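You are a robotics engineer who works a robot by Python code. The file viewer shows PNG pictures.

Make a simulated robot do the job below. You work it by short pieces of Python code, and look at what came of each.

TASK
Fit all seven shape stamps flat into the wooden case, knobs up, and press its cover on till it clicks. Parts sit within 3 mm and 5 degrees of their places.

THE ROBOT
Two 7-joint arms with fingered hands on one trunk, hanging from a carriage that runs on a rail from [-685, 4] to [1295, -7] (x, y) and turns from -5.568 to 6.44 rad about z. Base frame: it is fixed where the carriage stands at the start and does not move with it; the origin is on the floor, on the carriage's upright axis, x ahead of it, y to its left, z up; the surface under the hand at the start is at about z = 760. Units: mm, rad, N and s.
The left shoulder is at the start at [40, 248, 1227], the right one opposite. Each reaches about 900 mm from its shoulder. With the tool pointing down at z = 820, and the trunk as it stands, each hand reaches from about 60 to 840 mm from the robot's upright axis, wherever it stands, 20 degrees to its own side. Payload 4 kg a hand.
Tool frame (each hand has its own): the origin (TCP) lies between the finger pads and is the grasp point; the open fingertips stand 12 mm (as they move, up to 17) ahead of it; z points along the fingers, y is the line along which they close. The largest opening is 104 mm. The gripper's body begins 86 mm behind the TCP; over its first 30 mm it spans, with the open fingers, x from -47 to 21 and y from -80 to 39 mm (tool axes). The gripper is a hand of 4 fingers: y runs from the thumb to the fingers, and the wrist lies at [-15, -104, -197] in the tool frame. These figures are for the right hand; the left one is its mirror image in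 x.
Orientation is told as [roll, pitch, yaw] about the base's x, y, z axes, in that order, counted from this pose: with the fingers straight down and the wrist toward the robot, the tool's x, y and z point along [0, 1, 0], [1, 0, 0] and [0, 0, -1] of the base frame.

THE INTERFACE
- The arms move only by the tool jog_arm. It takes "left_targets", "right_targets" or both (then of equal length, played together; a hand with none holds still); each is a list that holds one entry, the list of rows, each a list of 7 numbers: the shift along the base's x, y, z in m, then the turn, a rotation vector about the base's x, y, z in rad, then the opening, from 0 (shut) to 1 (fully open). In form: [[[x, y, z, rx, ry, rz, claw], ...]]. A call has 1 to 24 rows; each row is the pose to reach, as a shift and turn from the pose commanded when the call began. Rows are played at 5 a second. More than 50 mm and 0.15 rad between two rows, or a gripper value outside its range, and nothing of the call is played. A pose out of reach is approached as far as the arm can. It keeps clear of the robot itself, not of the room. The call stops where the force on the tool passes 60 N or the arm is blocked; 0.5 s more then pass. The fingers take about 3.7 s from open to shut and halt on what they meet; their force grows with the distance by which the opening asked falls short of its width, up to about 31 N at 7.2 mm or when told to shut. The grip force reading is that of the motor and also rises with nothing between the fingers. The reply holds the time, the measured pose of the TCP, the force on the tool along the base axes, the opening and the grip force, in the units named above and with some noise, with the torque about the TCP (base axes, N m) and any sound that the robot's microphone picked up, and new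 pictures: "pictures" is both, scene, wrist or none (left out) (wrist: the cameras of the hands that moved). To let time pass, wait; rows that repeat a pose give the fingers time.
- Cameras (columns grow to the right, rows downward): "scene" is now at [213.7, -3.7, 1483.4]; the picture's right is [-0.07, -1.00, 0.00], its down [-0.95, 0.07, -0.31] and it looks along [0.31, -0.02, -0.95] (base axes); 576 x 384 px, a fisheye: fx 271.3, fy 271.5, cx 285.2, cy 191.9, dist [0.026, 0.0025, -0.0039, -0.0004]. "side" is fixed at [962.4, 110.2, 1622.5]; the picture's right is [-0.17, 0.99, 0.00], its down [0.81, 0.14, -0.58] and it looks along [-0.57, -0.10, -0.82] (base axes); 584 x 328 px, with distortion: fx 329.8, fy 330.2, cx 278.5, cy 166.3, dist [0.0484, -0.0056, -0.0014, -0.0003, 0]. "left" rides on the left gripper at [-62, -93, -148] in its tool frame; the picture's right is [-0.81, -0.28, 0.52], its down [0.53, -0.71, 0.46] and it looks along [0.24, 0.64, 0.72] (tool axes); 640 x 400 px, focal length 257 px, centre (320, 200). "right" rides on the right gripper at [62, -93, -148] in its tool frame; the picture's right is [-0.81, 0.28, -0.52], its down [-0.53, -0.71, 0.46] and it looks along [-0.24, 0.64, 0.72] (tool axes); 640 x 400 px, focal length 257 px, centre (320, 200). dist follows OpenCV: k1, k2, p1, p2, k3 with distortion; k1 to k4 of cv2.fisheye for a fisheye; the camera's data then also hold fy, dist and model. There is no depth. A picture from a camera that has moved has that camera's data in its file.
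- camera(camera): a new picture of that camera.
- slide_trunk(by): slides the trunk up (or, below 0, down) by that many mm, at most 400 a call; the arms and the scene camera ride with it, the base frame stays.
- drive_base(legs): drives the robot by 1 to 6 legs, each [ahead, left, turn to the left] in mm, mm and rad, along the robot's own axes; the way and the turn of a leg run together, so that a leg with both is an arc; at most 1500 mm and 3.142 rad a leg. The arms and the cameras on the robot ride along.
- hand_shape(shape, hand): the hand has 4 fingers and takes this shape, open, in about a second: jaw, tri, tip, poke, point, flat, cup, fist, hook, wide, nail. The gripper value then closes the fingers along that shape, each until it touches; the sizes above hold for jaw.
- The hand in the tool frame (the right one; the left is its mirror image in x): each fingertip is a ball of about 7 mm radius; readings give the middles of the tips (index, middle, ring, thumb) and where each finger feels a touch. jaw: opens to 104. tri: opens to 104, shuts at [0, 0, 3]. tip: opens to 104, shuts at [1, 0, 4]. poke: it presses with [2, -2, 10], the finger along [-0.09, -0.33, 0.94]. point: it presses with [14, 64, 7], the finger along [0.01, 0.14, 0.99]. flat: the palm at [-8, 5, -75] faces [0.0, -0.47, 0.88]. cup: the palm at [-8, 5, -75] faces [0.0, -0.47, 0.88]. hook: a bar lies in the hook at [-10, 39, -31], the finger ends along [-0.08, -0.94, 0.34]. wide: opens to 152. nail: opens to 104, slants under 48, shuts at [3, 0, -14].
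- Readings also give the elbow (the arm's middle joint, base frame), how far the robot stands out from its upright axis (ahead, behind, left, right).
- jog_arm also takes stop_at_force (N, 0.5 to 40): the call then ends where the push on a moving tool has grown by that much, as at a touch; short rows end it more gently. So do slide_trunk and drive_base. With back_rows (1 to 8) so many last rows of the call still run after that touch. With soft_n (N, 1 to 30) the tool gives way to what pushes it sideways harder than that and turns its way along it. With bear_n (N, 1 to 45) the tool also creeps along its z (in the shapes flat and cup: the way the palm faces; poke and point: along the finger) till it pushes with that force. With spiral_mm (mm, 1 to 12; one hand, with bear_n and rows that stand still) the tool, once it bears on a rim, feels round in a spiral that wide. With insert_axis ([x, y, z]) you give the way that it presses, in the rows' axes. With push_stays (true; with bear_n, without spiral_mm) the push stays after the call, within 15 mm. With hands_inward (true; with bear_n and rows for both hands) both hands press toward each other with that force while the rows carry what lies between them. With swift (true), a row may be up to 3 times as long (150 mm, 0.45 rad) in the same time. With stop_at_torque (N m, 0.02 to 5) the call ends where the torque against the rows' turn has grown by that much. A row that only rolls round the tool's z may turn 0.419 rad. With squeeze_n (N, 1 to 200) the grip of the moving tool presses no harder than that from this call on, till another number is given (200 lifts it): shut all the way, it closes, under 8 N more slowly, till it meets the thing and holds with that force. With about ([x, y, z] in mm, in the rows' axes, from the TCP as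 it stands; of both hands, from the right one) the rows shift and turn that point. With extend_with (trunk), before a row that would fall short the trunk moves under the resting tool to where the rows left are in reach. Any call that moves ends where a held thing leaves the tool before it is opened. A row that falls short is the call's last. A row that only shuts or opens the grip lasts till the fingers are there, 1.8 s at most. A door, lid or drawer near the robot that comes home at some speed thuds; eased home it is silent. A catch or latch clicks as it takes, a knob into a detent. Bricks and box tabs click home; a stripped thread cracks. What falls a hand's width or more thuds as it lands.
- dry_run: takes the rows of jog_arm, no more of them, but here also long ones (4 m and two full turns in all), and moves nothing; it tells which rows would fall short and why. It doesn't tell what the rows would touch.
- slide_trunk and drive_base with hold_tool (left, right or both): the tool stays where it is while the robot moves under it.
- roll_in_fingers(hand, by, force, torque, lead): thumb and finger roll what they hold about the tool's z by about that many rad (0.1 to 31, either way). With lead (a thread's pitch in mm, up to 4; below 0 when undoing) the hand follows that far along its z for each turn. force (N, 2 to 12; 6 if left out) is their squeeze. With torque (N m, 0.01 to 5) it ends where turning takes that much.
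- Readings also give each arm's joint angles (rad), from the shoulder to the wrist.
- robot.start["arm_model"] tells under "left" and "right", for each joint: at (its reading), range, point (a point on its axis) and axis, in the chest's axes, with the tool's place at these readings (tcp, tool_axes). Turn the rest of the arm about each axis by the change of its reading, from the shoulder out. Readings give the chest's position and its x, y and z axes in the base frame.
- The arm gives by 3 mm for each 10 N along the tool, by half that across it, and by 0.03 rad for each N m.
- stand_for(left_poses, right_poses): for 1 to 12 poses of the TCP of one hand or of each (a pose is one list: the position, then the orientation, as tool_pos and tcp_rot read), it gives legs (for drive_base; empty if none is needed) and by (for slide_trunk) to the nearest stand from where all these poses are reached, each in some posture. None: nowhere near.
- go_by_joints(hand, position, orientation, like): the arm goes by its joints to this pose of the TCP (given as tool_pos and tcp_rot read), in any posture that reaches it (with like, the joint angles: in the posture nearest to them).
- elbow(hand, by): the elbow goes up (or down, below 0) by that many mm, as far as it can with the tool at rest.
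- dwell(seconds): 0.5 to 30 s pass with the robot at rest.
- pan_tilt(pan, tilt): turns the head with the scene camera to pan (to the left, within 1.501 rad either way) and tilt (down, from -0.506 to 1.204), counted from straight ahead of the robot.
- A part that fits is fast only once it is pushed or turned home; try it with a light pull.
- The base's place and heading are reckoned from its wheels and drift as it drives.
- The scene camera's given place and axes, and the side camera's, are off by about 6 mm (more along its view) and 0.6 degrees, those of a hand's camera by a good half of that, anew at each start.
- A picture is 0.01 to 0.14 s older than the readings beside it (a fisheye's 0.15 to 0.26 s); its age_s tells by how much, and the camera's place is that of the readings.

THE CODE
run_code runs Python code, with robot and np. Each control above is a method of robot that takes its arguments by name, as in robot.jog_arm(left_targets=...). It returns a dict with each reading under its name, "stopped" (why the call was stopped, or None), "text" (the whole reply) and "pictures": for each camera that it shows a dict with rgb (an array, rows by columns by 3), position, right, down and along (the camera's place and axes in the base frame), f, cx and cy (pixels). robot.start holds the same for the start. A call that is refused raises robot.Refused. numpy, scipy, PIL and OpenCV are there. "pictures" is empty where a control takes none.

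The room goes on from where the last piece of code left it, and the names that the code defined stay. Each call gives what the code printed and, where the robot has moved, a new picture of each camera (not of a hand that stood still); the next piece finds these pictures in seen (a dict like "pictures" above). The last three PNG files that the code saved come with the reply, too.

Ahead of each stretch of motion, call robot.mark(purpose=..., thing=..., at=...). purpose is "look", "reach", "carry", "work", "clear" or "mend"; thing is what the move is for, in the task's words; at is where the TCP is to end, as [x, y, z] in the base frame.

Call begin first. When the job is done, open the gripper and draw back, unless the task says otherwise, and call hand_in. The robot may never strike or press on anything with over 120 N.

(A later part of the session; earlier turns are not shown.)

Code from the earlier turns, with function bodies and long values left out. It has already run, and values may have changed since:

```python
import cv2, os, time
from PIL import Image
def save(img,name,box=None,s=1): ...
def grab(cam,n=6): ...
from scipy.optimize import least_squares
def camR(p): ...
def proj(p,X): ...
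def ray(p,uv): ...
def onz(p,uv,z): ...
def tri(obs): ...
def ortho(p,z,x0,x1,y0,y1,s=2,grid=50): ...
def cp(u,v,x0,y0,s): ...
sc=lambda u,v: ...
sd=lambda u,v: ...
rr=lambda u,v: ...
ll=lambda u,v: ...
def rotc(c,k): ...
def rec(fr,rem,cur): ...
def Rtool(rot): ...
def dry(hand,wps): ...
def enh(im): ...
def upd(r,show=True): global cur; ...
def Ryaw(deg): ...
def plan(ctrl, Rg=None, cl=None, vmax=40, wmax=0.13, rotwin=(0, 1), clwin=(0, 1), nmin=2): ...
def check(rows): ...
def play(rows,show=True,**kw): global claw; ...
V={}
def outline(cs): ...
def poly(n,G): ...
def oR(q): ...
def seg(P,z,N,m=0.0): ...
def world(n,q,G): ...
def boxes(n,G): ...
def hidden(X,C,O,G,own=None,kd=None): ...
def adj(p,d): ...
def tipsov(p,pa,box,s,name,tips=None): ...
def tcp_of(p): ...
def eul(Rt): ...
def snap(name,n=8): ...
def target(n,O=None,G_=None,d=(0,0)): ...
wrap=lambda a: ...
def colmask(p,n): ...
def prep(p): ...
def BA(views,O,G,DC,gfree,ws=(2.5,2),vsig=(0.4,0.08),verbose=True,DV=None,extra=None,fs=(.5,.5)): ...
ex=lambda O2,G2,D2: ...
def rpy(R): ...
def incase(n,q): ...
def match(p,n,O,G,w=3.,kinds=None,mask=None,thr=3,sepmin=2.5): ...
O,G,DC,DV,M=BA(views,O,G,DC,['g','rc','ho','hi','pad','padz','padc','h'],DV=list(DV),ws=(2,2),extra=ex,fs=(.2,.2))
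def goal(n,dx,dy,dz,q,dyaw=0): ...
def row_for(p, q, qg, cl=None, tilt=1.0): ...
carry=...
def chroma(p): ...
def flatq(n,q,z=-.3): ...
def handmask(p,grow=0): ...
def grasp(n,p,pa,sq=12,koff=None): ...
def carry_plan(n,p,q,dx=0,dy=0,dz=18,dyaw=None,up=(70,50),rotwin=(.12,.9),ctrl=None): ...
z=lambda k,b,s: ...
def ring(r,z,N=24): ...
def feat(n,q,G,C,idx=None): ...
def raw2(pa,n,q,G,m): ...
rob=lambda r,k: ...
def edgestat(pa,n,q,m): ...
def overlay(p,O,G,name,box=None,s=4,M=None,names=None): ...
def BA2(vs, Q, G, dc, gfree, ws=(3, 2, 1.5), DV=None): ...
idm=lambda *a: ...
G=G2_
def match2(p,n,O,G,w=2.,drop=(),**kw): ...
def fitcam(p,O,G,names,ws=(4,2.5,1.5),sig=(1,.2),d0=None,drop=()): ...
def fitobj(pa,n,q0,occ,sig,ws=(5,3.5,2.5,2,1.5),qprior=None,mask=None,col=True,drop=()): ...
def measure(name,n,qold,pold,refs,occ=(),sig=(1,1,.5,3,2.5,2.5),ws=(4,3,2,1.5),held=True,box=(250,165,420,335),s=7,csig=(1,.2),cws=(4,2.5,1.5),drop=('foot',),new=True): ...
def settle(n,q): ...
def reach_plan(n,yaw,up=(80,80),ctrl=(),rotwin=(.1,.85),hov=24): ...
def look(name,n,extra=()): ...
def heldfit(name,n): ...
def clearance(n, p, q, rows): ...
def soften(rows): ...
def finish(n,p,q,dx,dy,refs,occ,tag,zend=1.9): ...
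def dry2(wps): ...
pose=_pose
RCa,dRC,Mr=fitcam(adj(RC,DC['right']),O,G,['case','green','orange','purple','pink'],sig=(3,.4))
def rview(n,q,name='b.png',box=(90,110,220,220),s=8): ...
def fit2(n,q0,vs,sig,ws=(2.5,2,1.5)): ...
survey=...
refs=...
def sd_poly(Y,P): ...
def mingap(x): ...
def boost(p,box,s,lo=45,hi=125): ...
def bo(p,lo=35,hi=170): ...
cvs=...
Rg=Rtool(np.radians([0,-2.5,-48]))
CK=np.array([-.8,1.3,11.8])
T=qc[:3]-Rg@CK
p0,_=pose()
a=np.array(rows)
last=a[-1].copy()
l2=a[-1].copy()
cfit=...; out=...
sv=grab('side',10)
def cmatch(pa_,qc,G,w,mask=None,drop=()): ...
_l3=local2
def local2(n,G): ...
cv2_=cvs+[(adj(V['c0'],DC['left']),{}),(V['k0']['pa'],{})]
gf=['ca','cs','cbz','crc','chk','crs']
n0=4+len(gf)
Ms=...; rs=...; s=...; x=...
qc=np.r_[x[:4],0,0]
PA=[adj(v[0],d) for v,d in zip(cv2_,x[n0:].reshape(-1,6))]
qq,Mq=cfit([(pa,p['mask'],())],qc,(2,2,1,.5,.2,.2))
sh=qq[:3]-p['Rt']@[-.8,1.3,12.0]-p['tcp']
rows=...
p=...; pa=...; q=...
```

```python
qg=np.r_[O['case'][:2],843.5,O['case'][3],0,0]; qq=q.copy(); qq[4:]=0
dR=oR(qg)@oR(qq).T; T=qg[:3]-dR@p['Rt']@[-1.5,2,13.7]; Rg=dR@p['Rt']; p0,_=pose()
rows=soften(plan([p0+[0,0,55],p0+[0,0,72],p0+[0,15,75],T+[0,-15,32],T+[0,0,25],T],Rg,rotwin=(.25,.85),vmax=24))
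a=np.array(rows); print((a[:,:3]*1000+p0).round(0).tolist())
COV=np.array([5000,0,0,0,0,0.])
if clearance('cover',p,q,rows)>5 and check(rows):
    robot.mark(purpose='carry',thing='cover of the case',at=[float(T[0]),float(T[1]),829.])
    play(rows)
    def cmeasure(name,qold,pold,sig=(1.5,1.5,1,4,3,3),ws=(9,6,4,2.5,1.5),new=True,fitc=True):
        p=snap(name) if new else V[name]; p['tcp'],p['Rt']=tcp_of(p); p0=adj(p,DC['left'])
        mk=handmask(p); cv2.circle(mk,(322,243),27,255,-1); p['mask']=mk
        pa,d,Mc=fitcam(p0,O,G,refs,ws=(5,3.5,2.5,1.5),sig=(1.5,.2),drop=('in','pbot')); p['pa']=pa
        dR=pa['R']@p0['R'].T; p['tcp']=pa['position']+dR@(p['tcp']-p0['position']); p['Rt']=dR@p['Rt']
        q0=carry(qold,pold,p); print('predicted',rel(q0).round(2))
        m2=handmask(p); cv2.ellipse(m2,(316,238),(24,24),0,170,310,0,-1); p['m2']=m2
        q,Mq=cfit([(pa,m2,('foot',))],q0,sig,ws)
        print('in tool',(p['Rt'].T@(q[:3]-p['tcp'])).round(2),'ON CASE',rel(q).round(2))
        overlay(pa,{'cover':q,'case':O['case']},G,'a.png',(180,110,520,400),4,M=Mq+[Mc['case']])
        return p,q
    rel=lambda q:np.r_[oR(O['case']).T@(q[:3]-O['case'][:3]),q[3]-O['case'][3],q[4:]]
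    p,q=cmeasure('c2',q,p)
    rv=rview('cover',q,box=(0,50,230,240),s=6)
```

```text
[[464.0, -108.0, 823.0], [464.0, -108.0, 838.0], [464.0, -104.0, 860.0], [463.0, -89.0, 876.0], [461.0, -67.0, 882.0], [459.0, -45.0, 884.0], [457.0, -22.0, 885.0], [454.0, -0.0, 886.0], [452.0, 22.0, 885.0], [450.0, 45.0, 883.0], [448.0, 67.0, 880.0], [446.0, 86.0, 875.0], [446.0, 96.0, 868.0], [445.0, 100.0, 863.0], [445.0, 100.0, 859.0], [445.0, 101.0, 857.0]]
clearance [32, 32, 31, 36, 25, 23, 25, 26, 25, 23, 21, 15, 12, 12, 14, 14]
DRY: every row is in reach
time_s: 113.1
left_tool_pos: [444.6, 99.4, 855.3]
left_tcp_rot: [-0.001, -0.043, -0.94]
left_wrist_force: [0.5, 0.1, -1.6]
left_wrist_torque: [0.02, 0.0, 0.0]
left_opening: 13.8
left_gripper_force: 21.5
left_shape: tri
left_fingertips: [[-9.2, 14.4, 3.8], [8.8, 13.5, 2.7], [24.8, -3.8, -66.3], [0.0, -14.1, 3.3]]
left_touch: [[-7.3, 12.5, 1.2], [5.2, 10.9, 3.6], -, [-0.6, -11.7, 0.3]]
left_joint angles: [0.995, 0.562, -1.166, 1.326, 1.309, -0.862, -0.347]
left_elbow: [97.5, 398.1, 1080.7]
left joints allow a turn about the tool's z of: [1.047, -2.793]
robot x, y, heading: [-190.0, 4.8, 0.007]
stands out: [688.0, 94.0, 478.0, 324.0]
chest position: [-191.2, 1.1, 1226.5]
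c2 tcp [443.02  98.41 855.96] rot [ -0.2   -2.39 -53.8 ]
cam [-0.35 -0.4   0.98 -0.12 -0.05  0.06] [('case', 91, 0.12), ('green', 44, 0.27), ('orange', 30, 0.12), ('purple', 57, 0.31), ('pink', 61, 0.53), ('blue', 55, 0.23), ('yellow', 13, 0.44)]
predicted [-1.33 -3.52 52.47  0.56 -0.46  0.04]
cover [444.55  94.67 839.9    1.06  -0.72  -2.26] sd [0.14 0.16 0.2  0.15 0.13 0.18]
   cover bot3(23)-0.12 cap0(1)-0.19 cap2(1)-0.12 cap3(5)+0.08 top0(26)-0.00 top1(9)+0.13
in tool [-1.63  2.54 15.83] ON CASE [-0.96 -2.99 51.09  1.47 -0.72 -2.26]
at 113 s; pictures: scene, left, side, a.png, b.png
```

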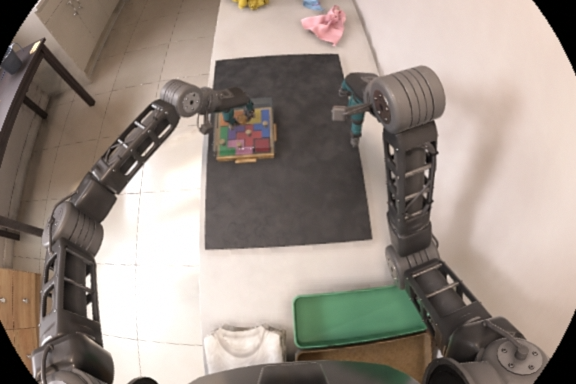

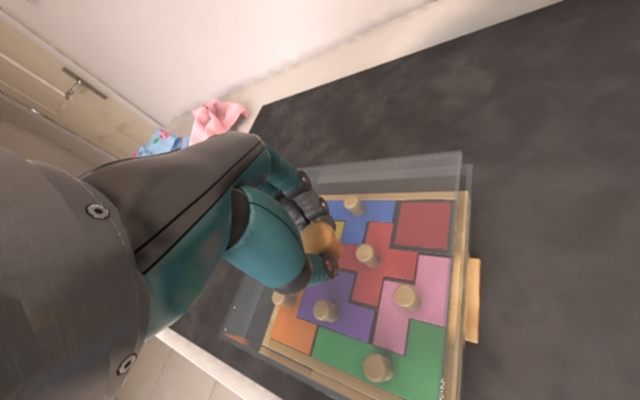

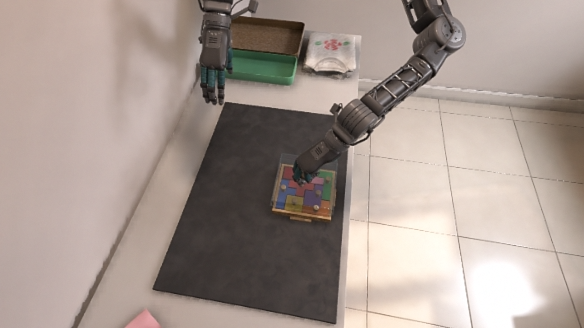

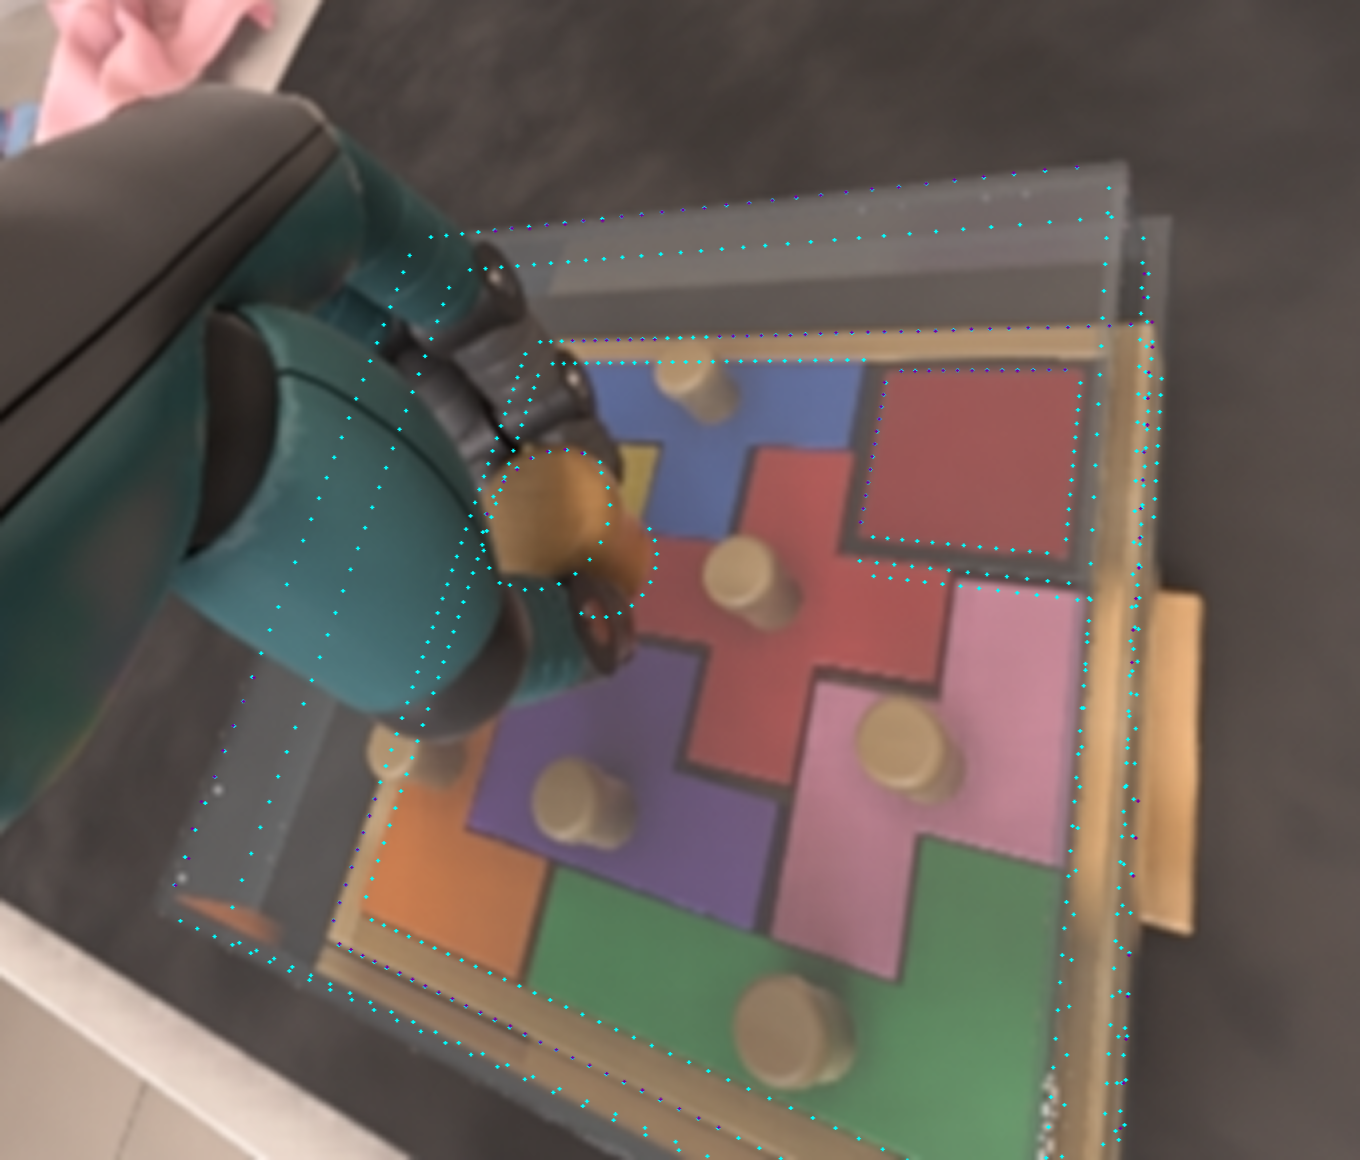

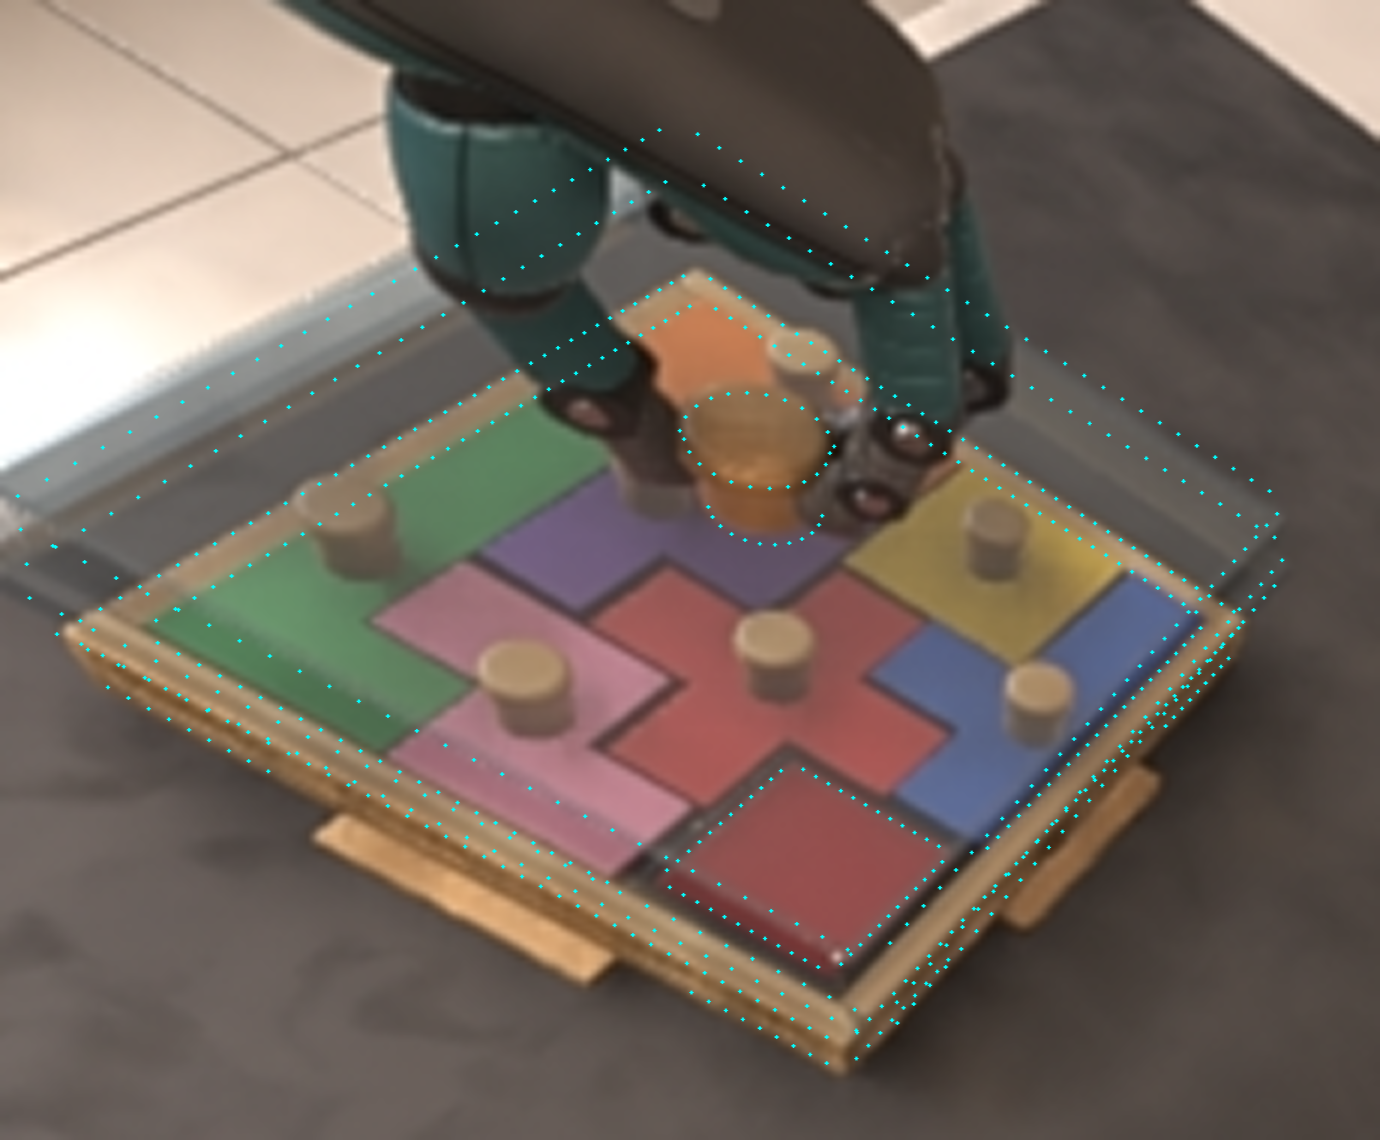

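```python
def tile(p,c,hw=20,s=11,lo=None,hi=None):
    x0,y0=int(c[0]-hw),int(c[1]-hw); f=np.pad(p['f32'],((60,60),(60,60),(0,0)),mode='edge')[y0+60:y0+60+2*hw,x0+60:x0+60+2*hw]
    lo=np.percentile(f,1) if lo is None else lo; hi=np.percentile(f,99) if hi is None else hi
    im=np.clip((cv2.resize(f,None,fx=s,fy=s,interpolation=cv2.INTER_CUBIC)-lo)/(hi-lo)*235+10,0,255).astype(np.uint8)
    for u in range(x0,x0+2*hw):
        for v in range(y0,y0+2*hw):
            if u%5==0 and v%5==0:
                cv2.circle(im,(int((u-x0+.5)*s),int((v-y0+.5)*s)),1,(0,255,255),-1)
                if u%10==0 and v-y0<5: cv2.putText(im,str(u),(int((u-x0+.5)*s)-12,12),0,.4,(0,255,0),1)
                if v%10==0 and u-x0<5: cv2.putText(im,str(v),(1,int((v-y0+.5)*s)+4),0,.4,(0,255,0),1)
    return im
Image.fromarray(np.vstack([np.hstack([tile(V['c0'],(463,182)),tile(V['c1'],(462,158)),tile(V['c2'],(462,158))]),np.hstack([tile(V['c0'],(255,338)),tile(V['c1'],(230,334)),tile(V['c2'],(230,334),hi=120)])])).save('a.png')
sv=grab('side',10); prep(sv)
Image.fromarray(np.vstack([np.hstack([tile(RCa,(182,235)),tile(RCa,(278,272)),tile(RCa,(297,200))]),np.hstack([tile(rv,(205,143),hi=140),tile(rv,(140,218),hi=170),tile(rv,(19,138),hi=200)])])).save('b.png')
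Image.fromarray(boost(sv,(262,145,347,228),12,35,200)).save('c.png')
```

```text
at 113 s; pictures: a.png, b.png, c.png
```

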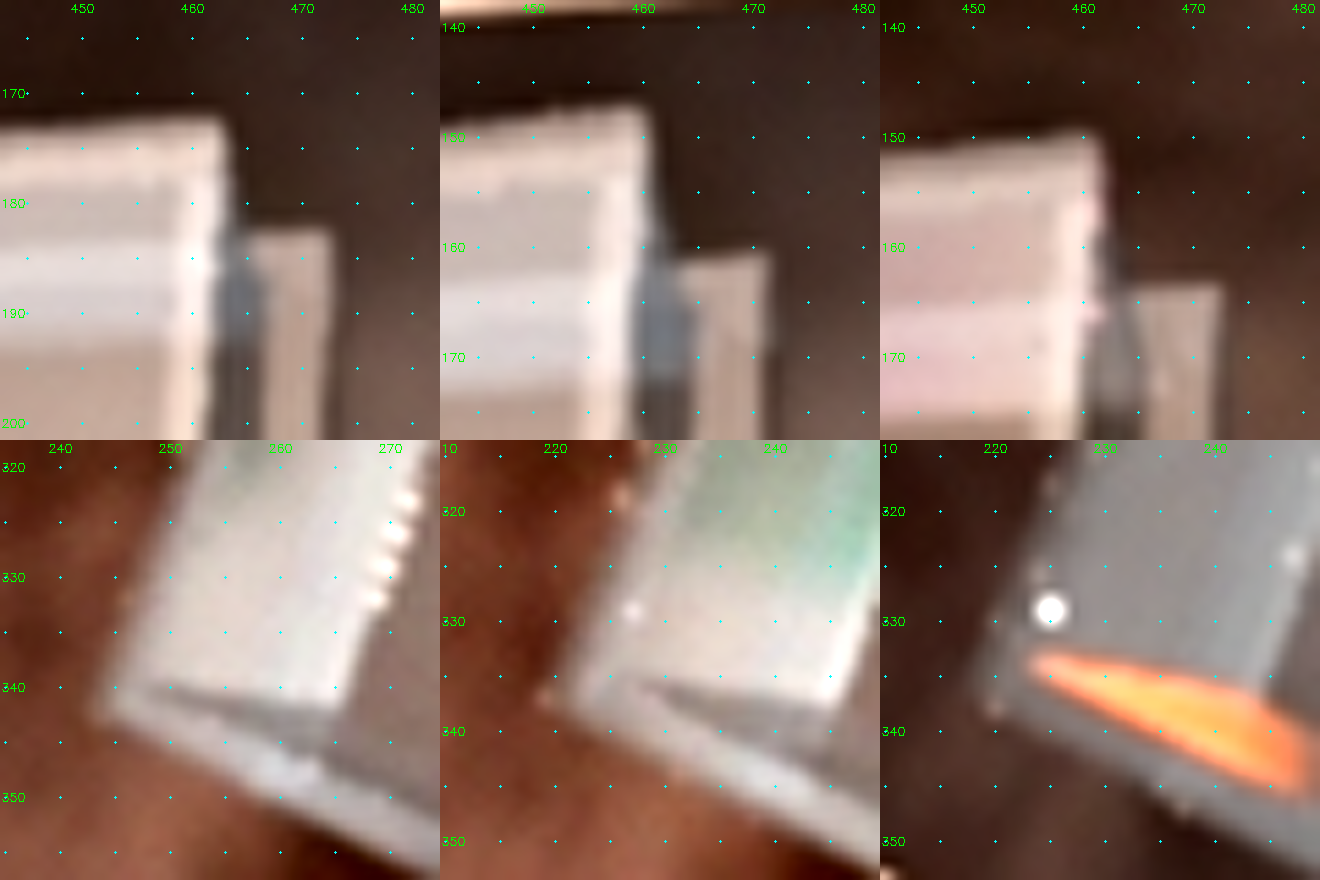

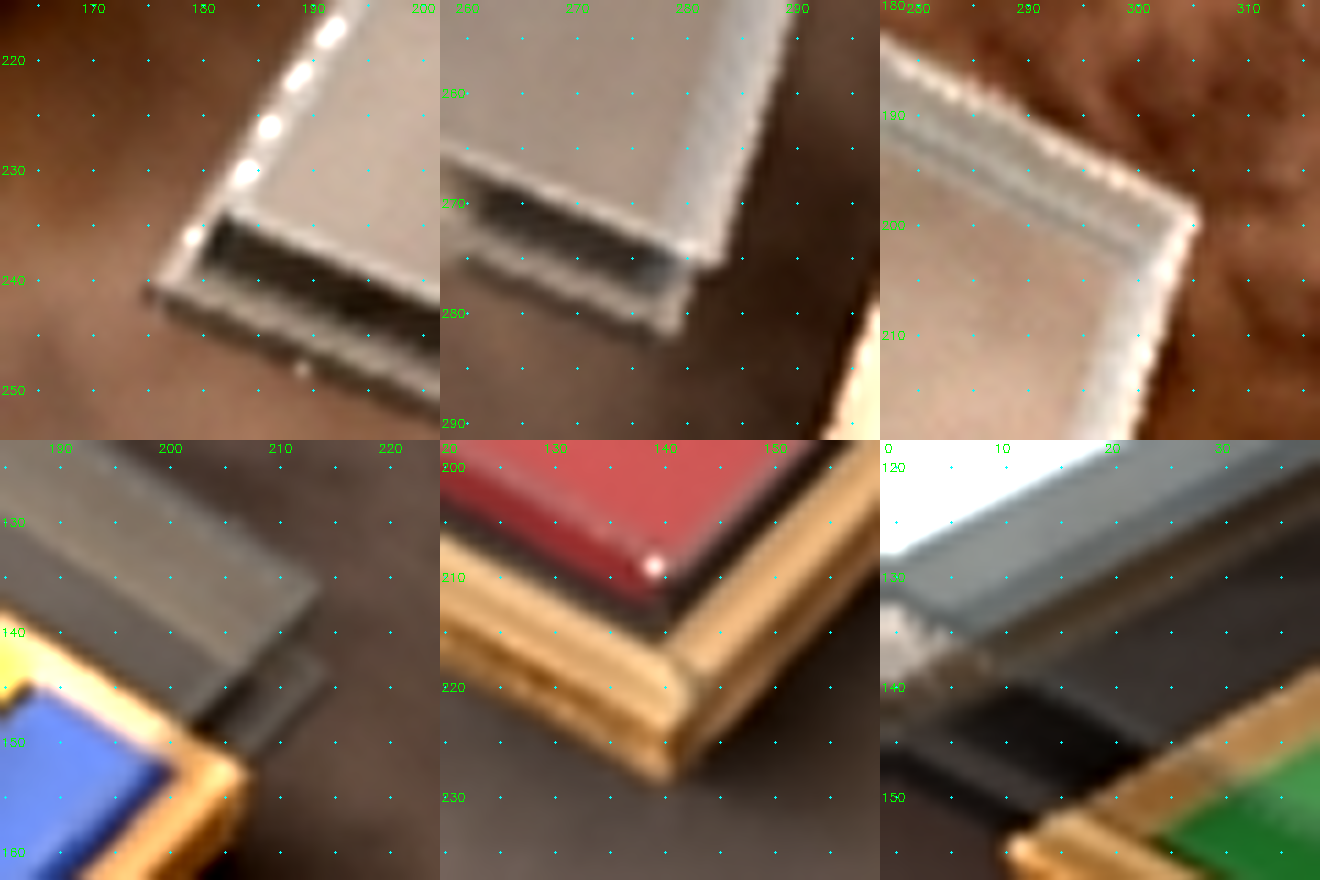

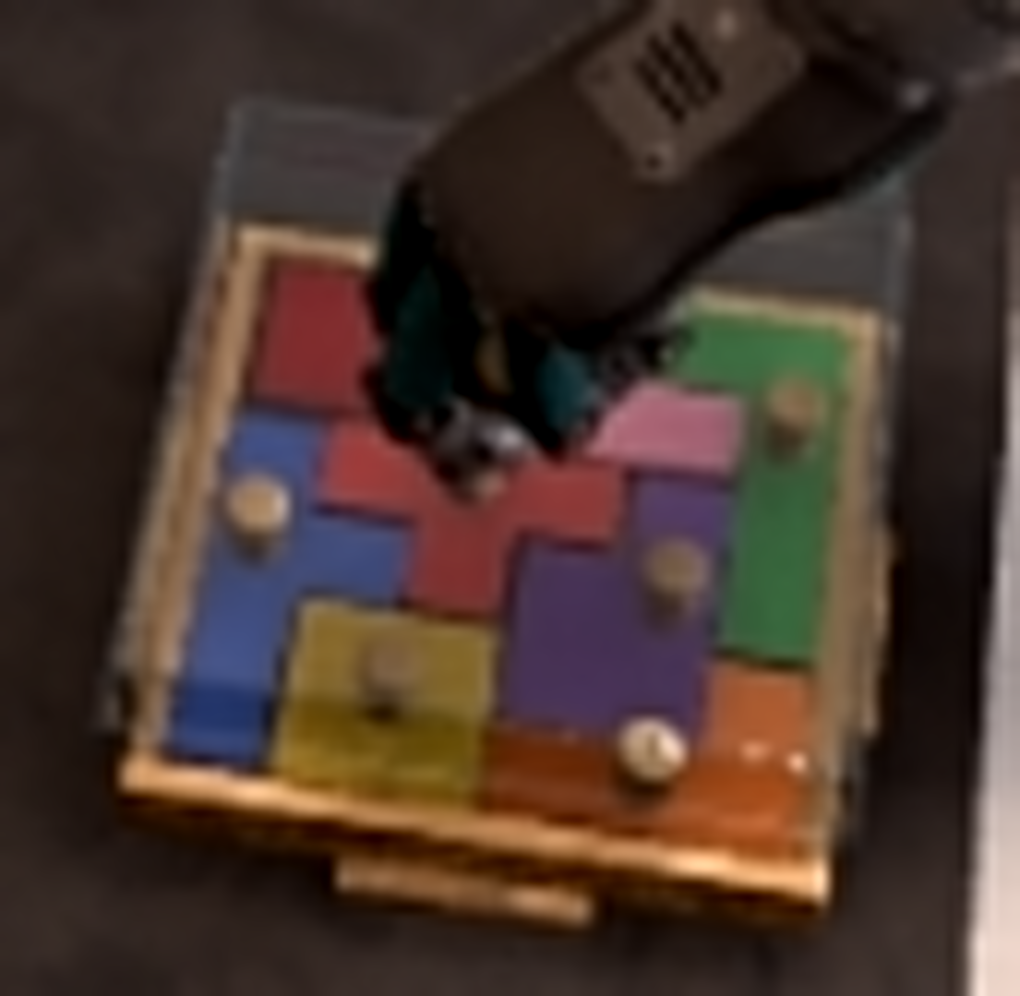

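```python
import inspect
save(p['rgb'],'a.png',(160,100,540,400),4)
save(rv['rgb'],'b.png',(0,50,260,260),6)
save(sv['rgb'],'c.png',(262,135,362,225),12)
```

```text
at 113 s; pictures: a.png, b.png, c.png
```

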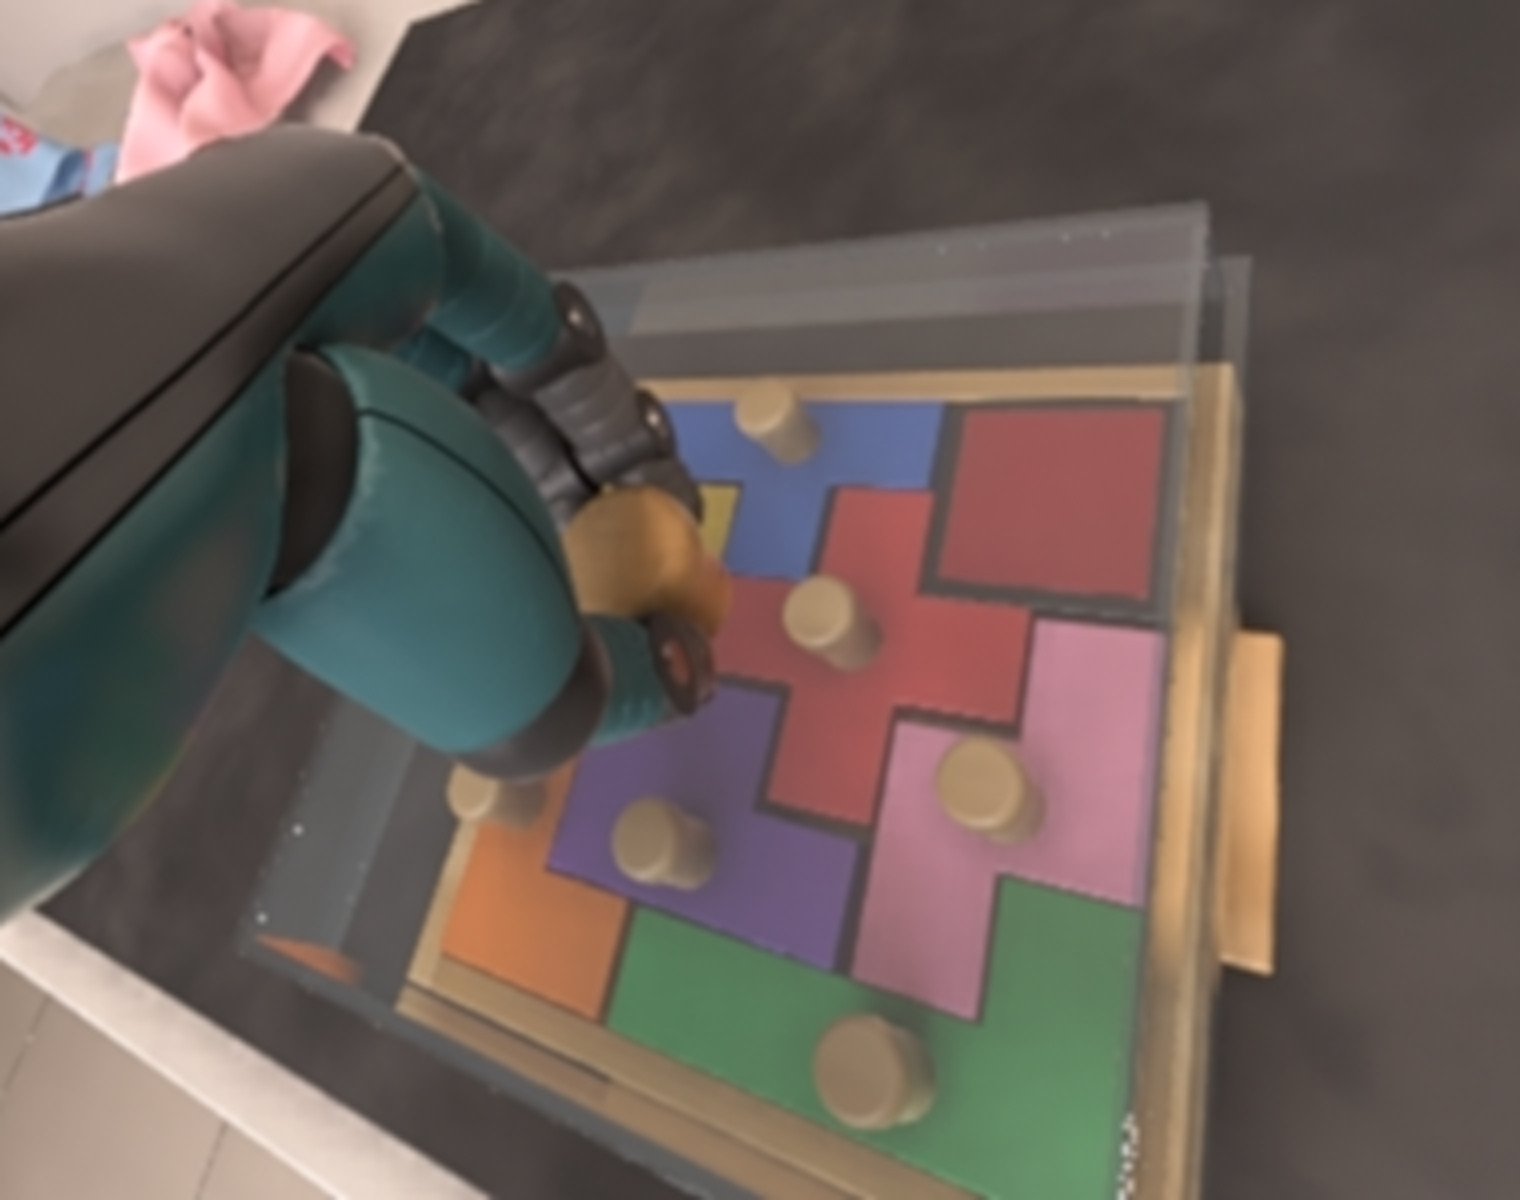

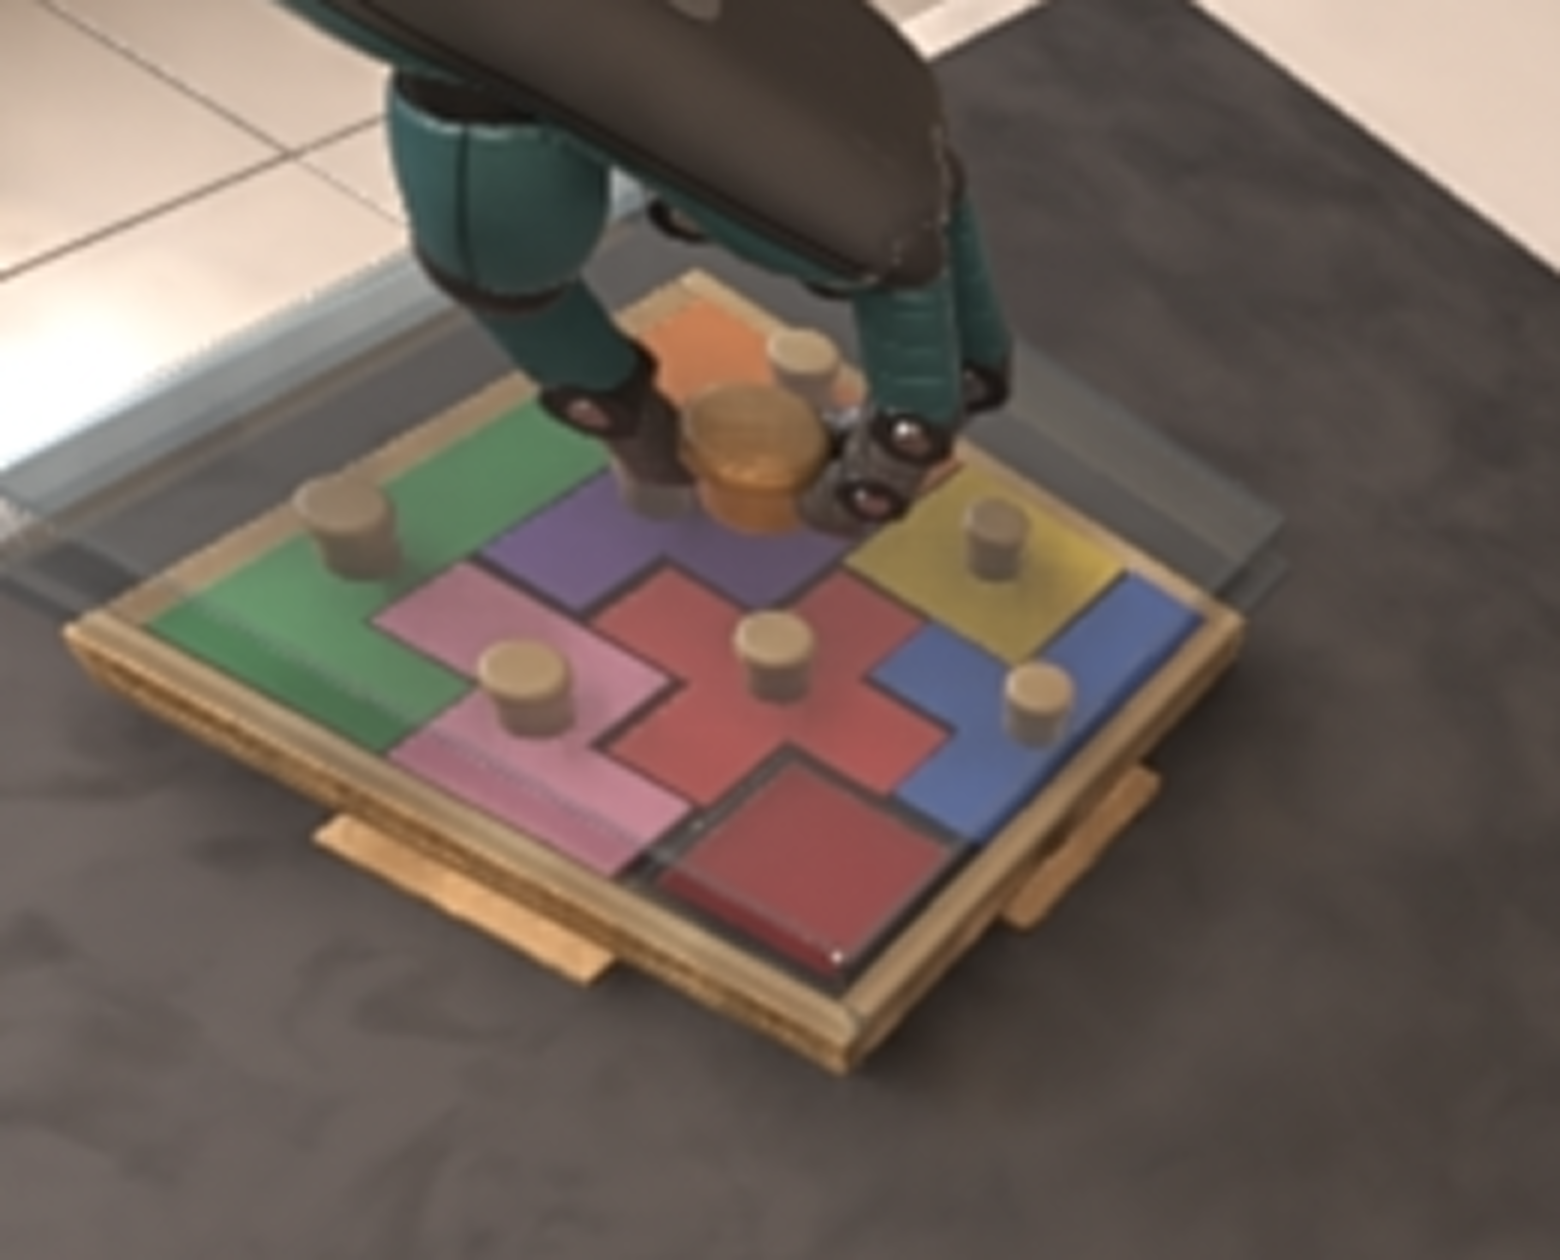

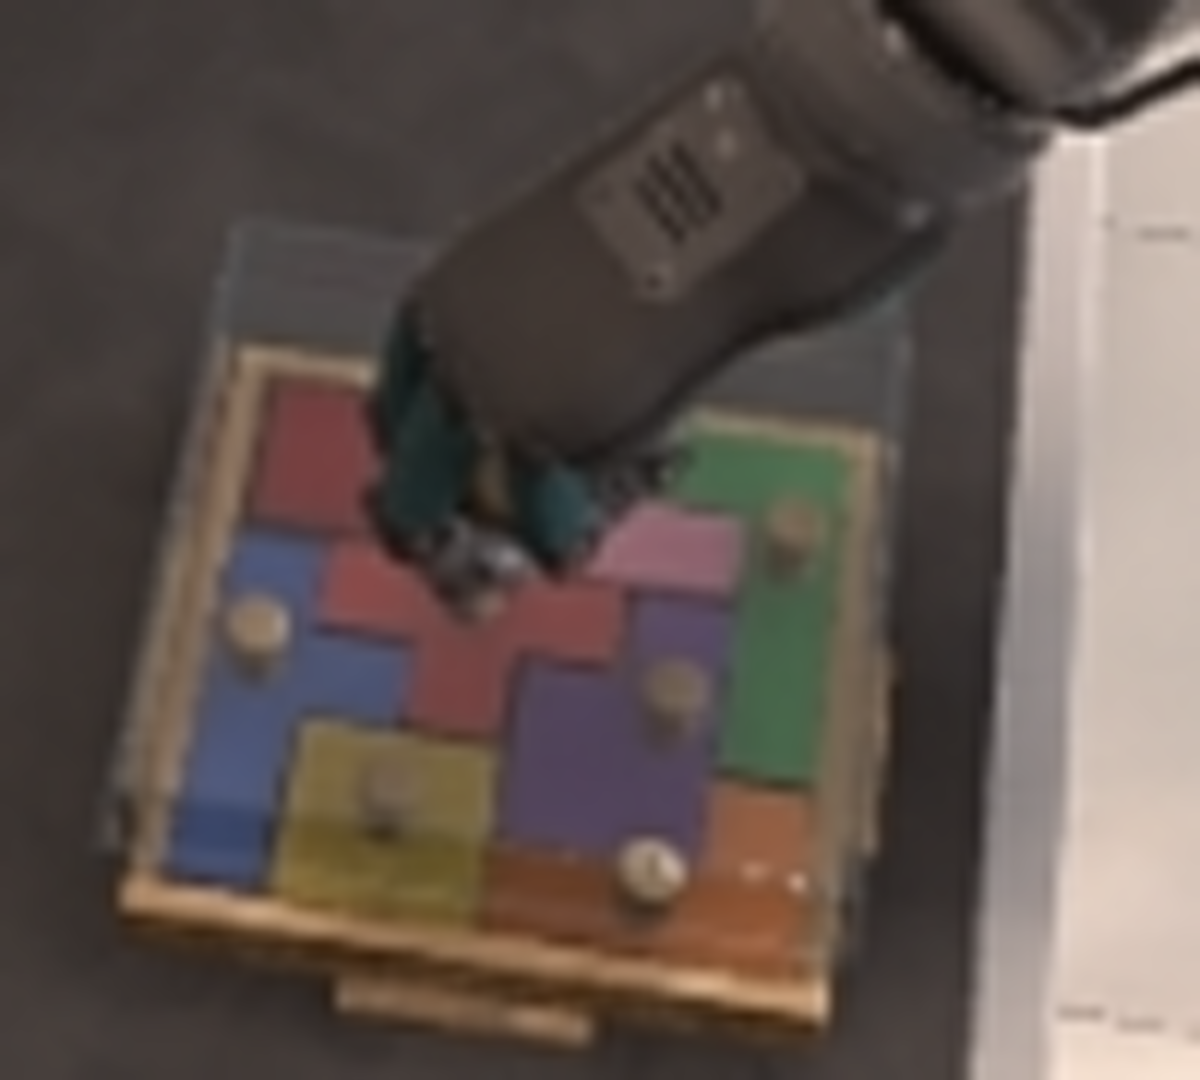

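```python
print([ (k,'pa' in V[k]) for k in ('c0','c1','c2')])
def cpt(qq,D,kind,sx,sy):
    h={'t':D[0],'s':D[1],'b':D[1]}[kind]; z={'t':0,'s':D[2],'b':D[3]}[kind]
    return qq[:3]+oR(qq)@np.array([sx*h,sy*h,z])
obs_mat=[(V['c0']['pa'],'t',-1,-1,(462.8,172.2),.4),(V['c0']['pa'],'s',-1,-1,(472.8,182.4),.4),(V['c0']['pa'],'t',1,1,(243.3,342.2),1.0),
 (RCa,'s',-1,1,(175.2,240.3),1.0),(RCa,'t',-1,-1,(283.2,275.8),.6),(RCa,'s',-1,-1,(279.2,282.2),1.0),(RCa,'t',1,-1,(305.9,198.5),.5)]
obs_now=[(p['pa'],'t',-1,-1,(461.5,149.7),.4),(p['pa'],'s',-1,-1,(472.8,163.4),.4),(p['pa'],'t',1,1,(217.8,337.5),1.0),
 (RCa,'t',1,-1,(213.4,135.4),.4),(RCa,'s',1,-1,(214.3,143.8),.6),(RCa,'t',-1,-1,(139,210),1.5)]
def rs(x):
    D=np.r_[x[:3],-33]; qm=np.r_[x[3:7],0,0]; qn=x[7:13]; r=[]
    for qq,ob in ((qm,obs_mat),(qn,obs_now)):
        for c,k,sx,sy,uv,s in ob: r+=list((proj(c,cpt(qq,D,k,sx,sy))-uv)/s)
    r+=list((x[:3]-[83.6,87.5,-23])/[1.5,1.5,3])+[(x[5]-803.5)/3]
    return np.array(r)
s=least_squares(rs,np.r_[83.6,87.5,-23,qc[:4],q]); print(s.x.round(2)); print(np.sqrt(np.diag(np.linalg.inv(s.jac.T@s.jac))).round(2)); print(s.fun.round(1)); qn=s.x[7:]; Dn=np.r_[s.x[:3],-32]; print(rel(qn).round(2), p['Rt'].T@(qn[:3]-p['tcp']))
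def wire(c,qq,D,box,sc,name,img=None,lo=None,hi=None):
    im=(cv2.resize(c['rgb'][box[1]:box[3],box[0]:box[2]],None,fx=sc,fy=sc,interpolation=cv2.INTER_CUBIC) if lo is None else boost(c,box,sc,lo,hi)).copy()
    f=lambda u:tuple(int(round(x*16)) for x in (u-box[:2]+.5)*sc-.5)
    S=[(1,1),(1,-1),(-1,-1),(-1,1)]
    for k,col in (('t',(0,255,255)),('s',(255,255,0)),('b',(255,0,255))):
        for i in range(4):
            A=cpt(qq,D,k,*S[i]); B=cpt(qq,D,k,*S[(i+1)%4])
            X=A+(B-A)*np.linspace(0,1,22)[:,None]; X=X[(X-c['position'])@c['along']>30]
            for u in proj(c,X):
                if np.abs(u).max()<2000: cv2.circle(im,f(u),24,col,-1,cv2.LINE_AA,4)
    a=np.linspace(0,2*np.pi,24,endpoint=False)
    for r_,z_,col in ((G['crs'],0,(0,255,255)),(G['crc'],G['chk']-2.5,(0,255,0))):
        for u in proj(c,qq[:3]+np.c_[r_*np.cos(a),r_*np.sin(a),np.full(24,z_)]@oR(qq).T): cv2.circle(im,f(u),24,col,-1,cv2.LINE_AA,4)
    Image.fromarray(im).save(name)
wire(p['pa'],qn,Dn,(180,120,520,400),4,'a.png'); wire(rv,qn,Dn,(0,60,230,240),7,'b.png')
```

```text
[('c0', False), ('c1', False), ('c2', True)]
Traceback (most recent call last):
  File "code71", line 5, in <module>
    obs_mat=[(V['c0']['pa'],'t',-1,-1,(462.8,172.2),.4),(V['c0']['pa'],'s',-1,-1,(472.8,182.4),.4),(V['c0']['pa'],'t',1,1,(243.3,342.2),1.0),
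              ~~~~~~~^^^^^^
KeyError: 'pa'
at 113 s; pictures: none, as the robot has not moved
```

```python
print([k for k in V['c0'].keys()])
c0=adj(V['c0'],DC['left']); c1=adj(V['c1'],DC['left'])
save(V['c0']['rgb'],'c.png',None,2)
obs_mat=[(c0,'t',-1,-1,(462.8,172.2),.4),(c0,'s',-1,-1,(472.8,182.4),.4),(c0,'t',1,1,(243.3,342.2),1.0),
 (RCa,'s',-1,1,(175.2,240.3),1.0),(RCa,'t',-1,-1,(283.2,275.8),.6),(RCa,'s',-1,-1,(279.2,282.2),1.0),(RCa,'t',1,-1,(305.9,198.5),.5)]
obs_now=[(p['pa'],'t',-1,-1,(461.5,149.7),.4),(p['pa'],'s',-1,-1,(472.8,163.4),.4),(p['pa'],'t',1,1,(217.8,337.5),1.0),
 (RCa,'t',1,-1,(213.4,135.4),.4),(RCa,'s',1,-1,(214.3,143.8),.6),(RCa,'t',-1,-1,(139,210),1.5)]
def rs(x):
    D=np.r_[x[:3],-33]; qm=np.r_[x[3:7],0,0]; qn=x[7:13]; r=[]
    for qq,ob in ((qm,obs_mat),(qn,obs_now)):
        for c,k,sx,sy,uv,s in ob: r+=list((proj(c,cpt(qq,D,k,sx,sy))-uv)/s)
    r+=list((x[:3]-[83.6,87.5,-23])/[1.5,1.5,3])+[(x[5]-803.5)/3]
    return np.array(r)
s=least_squares(rs,np.r_[83.6,87.5,-23,qc[:4],q]); print(s.x.round(2)); print(np.sqrt(np.diag(np.linalg.inv(s.jac.T@s.jac))).round(2)); print(s.fun.round(1)); qn=s.x[7:]; Dn=np.r_[s.x[:3],-32]; print(rel(qn).round(2), p['Rt'].T@(qn[:3]-p['tcp']))
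def wire(c,qq,D,box,sc,name,img=None,lo=None,hi=None):
    im=(cv2.resize(c['rgb'][box[1]:box[3],box[0]:box[2]],None,fx=sc,fy=sc,interpolation=cv2.INTER_CUBIC) if lo is None else boost(c,box,sc,lo,hi)).copy()
    f=lambda u:tuple(int(round(x*16)) for x in (u-box[:2]+.5)*sc-.5)
    S=[(1,1),(1,-1),(-1,-1),(-1,1)]
    for k,col in (('t',(0,255,255)),('s',(255,255,0)),('b',(255,0,255))):
        for i in range(4):
            A=cpt(qq,D,k,*S[i]); B=cpt(qq,D,k,*S[(i+1)%4])
            X=A+(B-A)*np.linspace(0,1,22)[:,None]; X=X[(X-c['position'])@c['along']>30]
            for u in proj(c,X):
                if np.abs(u).max()<2000: cv2.circle(im,f(u),24,col,-1,cv2.LINE_AA,4)
    a=np.linspace(0,2*np.pi,24,endpoint=False)
    for r_,z_,col in ((G['crs'],0,(0,255,255)),(G['crc'],G['chk']-2.5,(0,255,0))):
        for u in proj(c,qq[:3]+np.c_[r_*np.cos(a),r_*np.sin(a),np.full(24,z_)]@oR(qq).T): cv2.circle(im,f(u),24,col,-1,cv2.LINE_AA,4)
    Image.fromarray(im).save(name)
wire(p['pa'],qn,Dn,(180,120,520,400),4,'a.png'); wire(rv,qn,Dn,(0,60,230,240),7,'b.png')
```

```text
['position', 'right', 'down', 'along', 'f', 'cx', 'cy', 'age_s', 'rgb', 'f32', 'tcp', 'Rt', 'tips', 'q', 'read', 'mask', 'sp']
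[  83.45   87.83  -22.62  462.77 -112.35  801.49    5.92  443.77   96.6   842.81   -0.46    0.6     0.34]
[0.34 0.34 0.58 0.54 0.42 0.96 0.2  0.63 0.71 0.72 0.4  0.57 0.54]
[ 0.2 -0.3 -0.2  0.   0.1 -0.5 -0.5  0.2 -0.5  0.1 -0.2  0.1 -0.2 -0.7  0.1  0.1  0.1 -0.   0.1 -0.2  0.  -0.  -0.3 -0.2  0.8 -0.7 -0.1  0.2  0.1 -0.7]
[-1.76 -1.06 53.99 -0.05  0.6   0.34] [-1.12309963  0.63311492 12.85070608]
at 113 s; pictures: c.png, a.png, b.png
```

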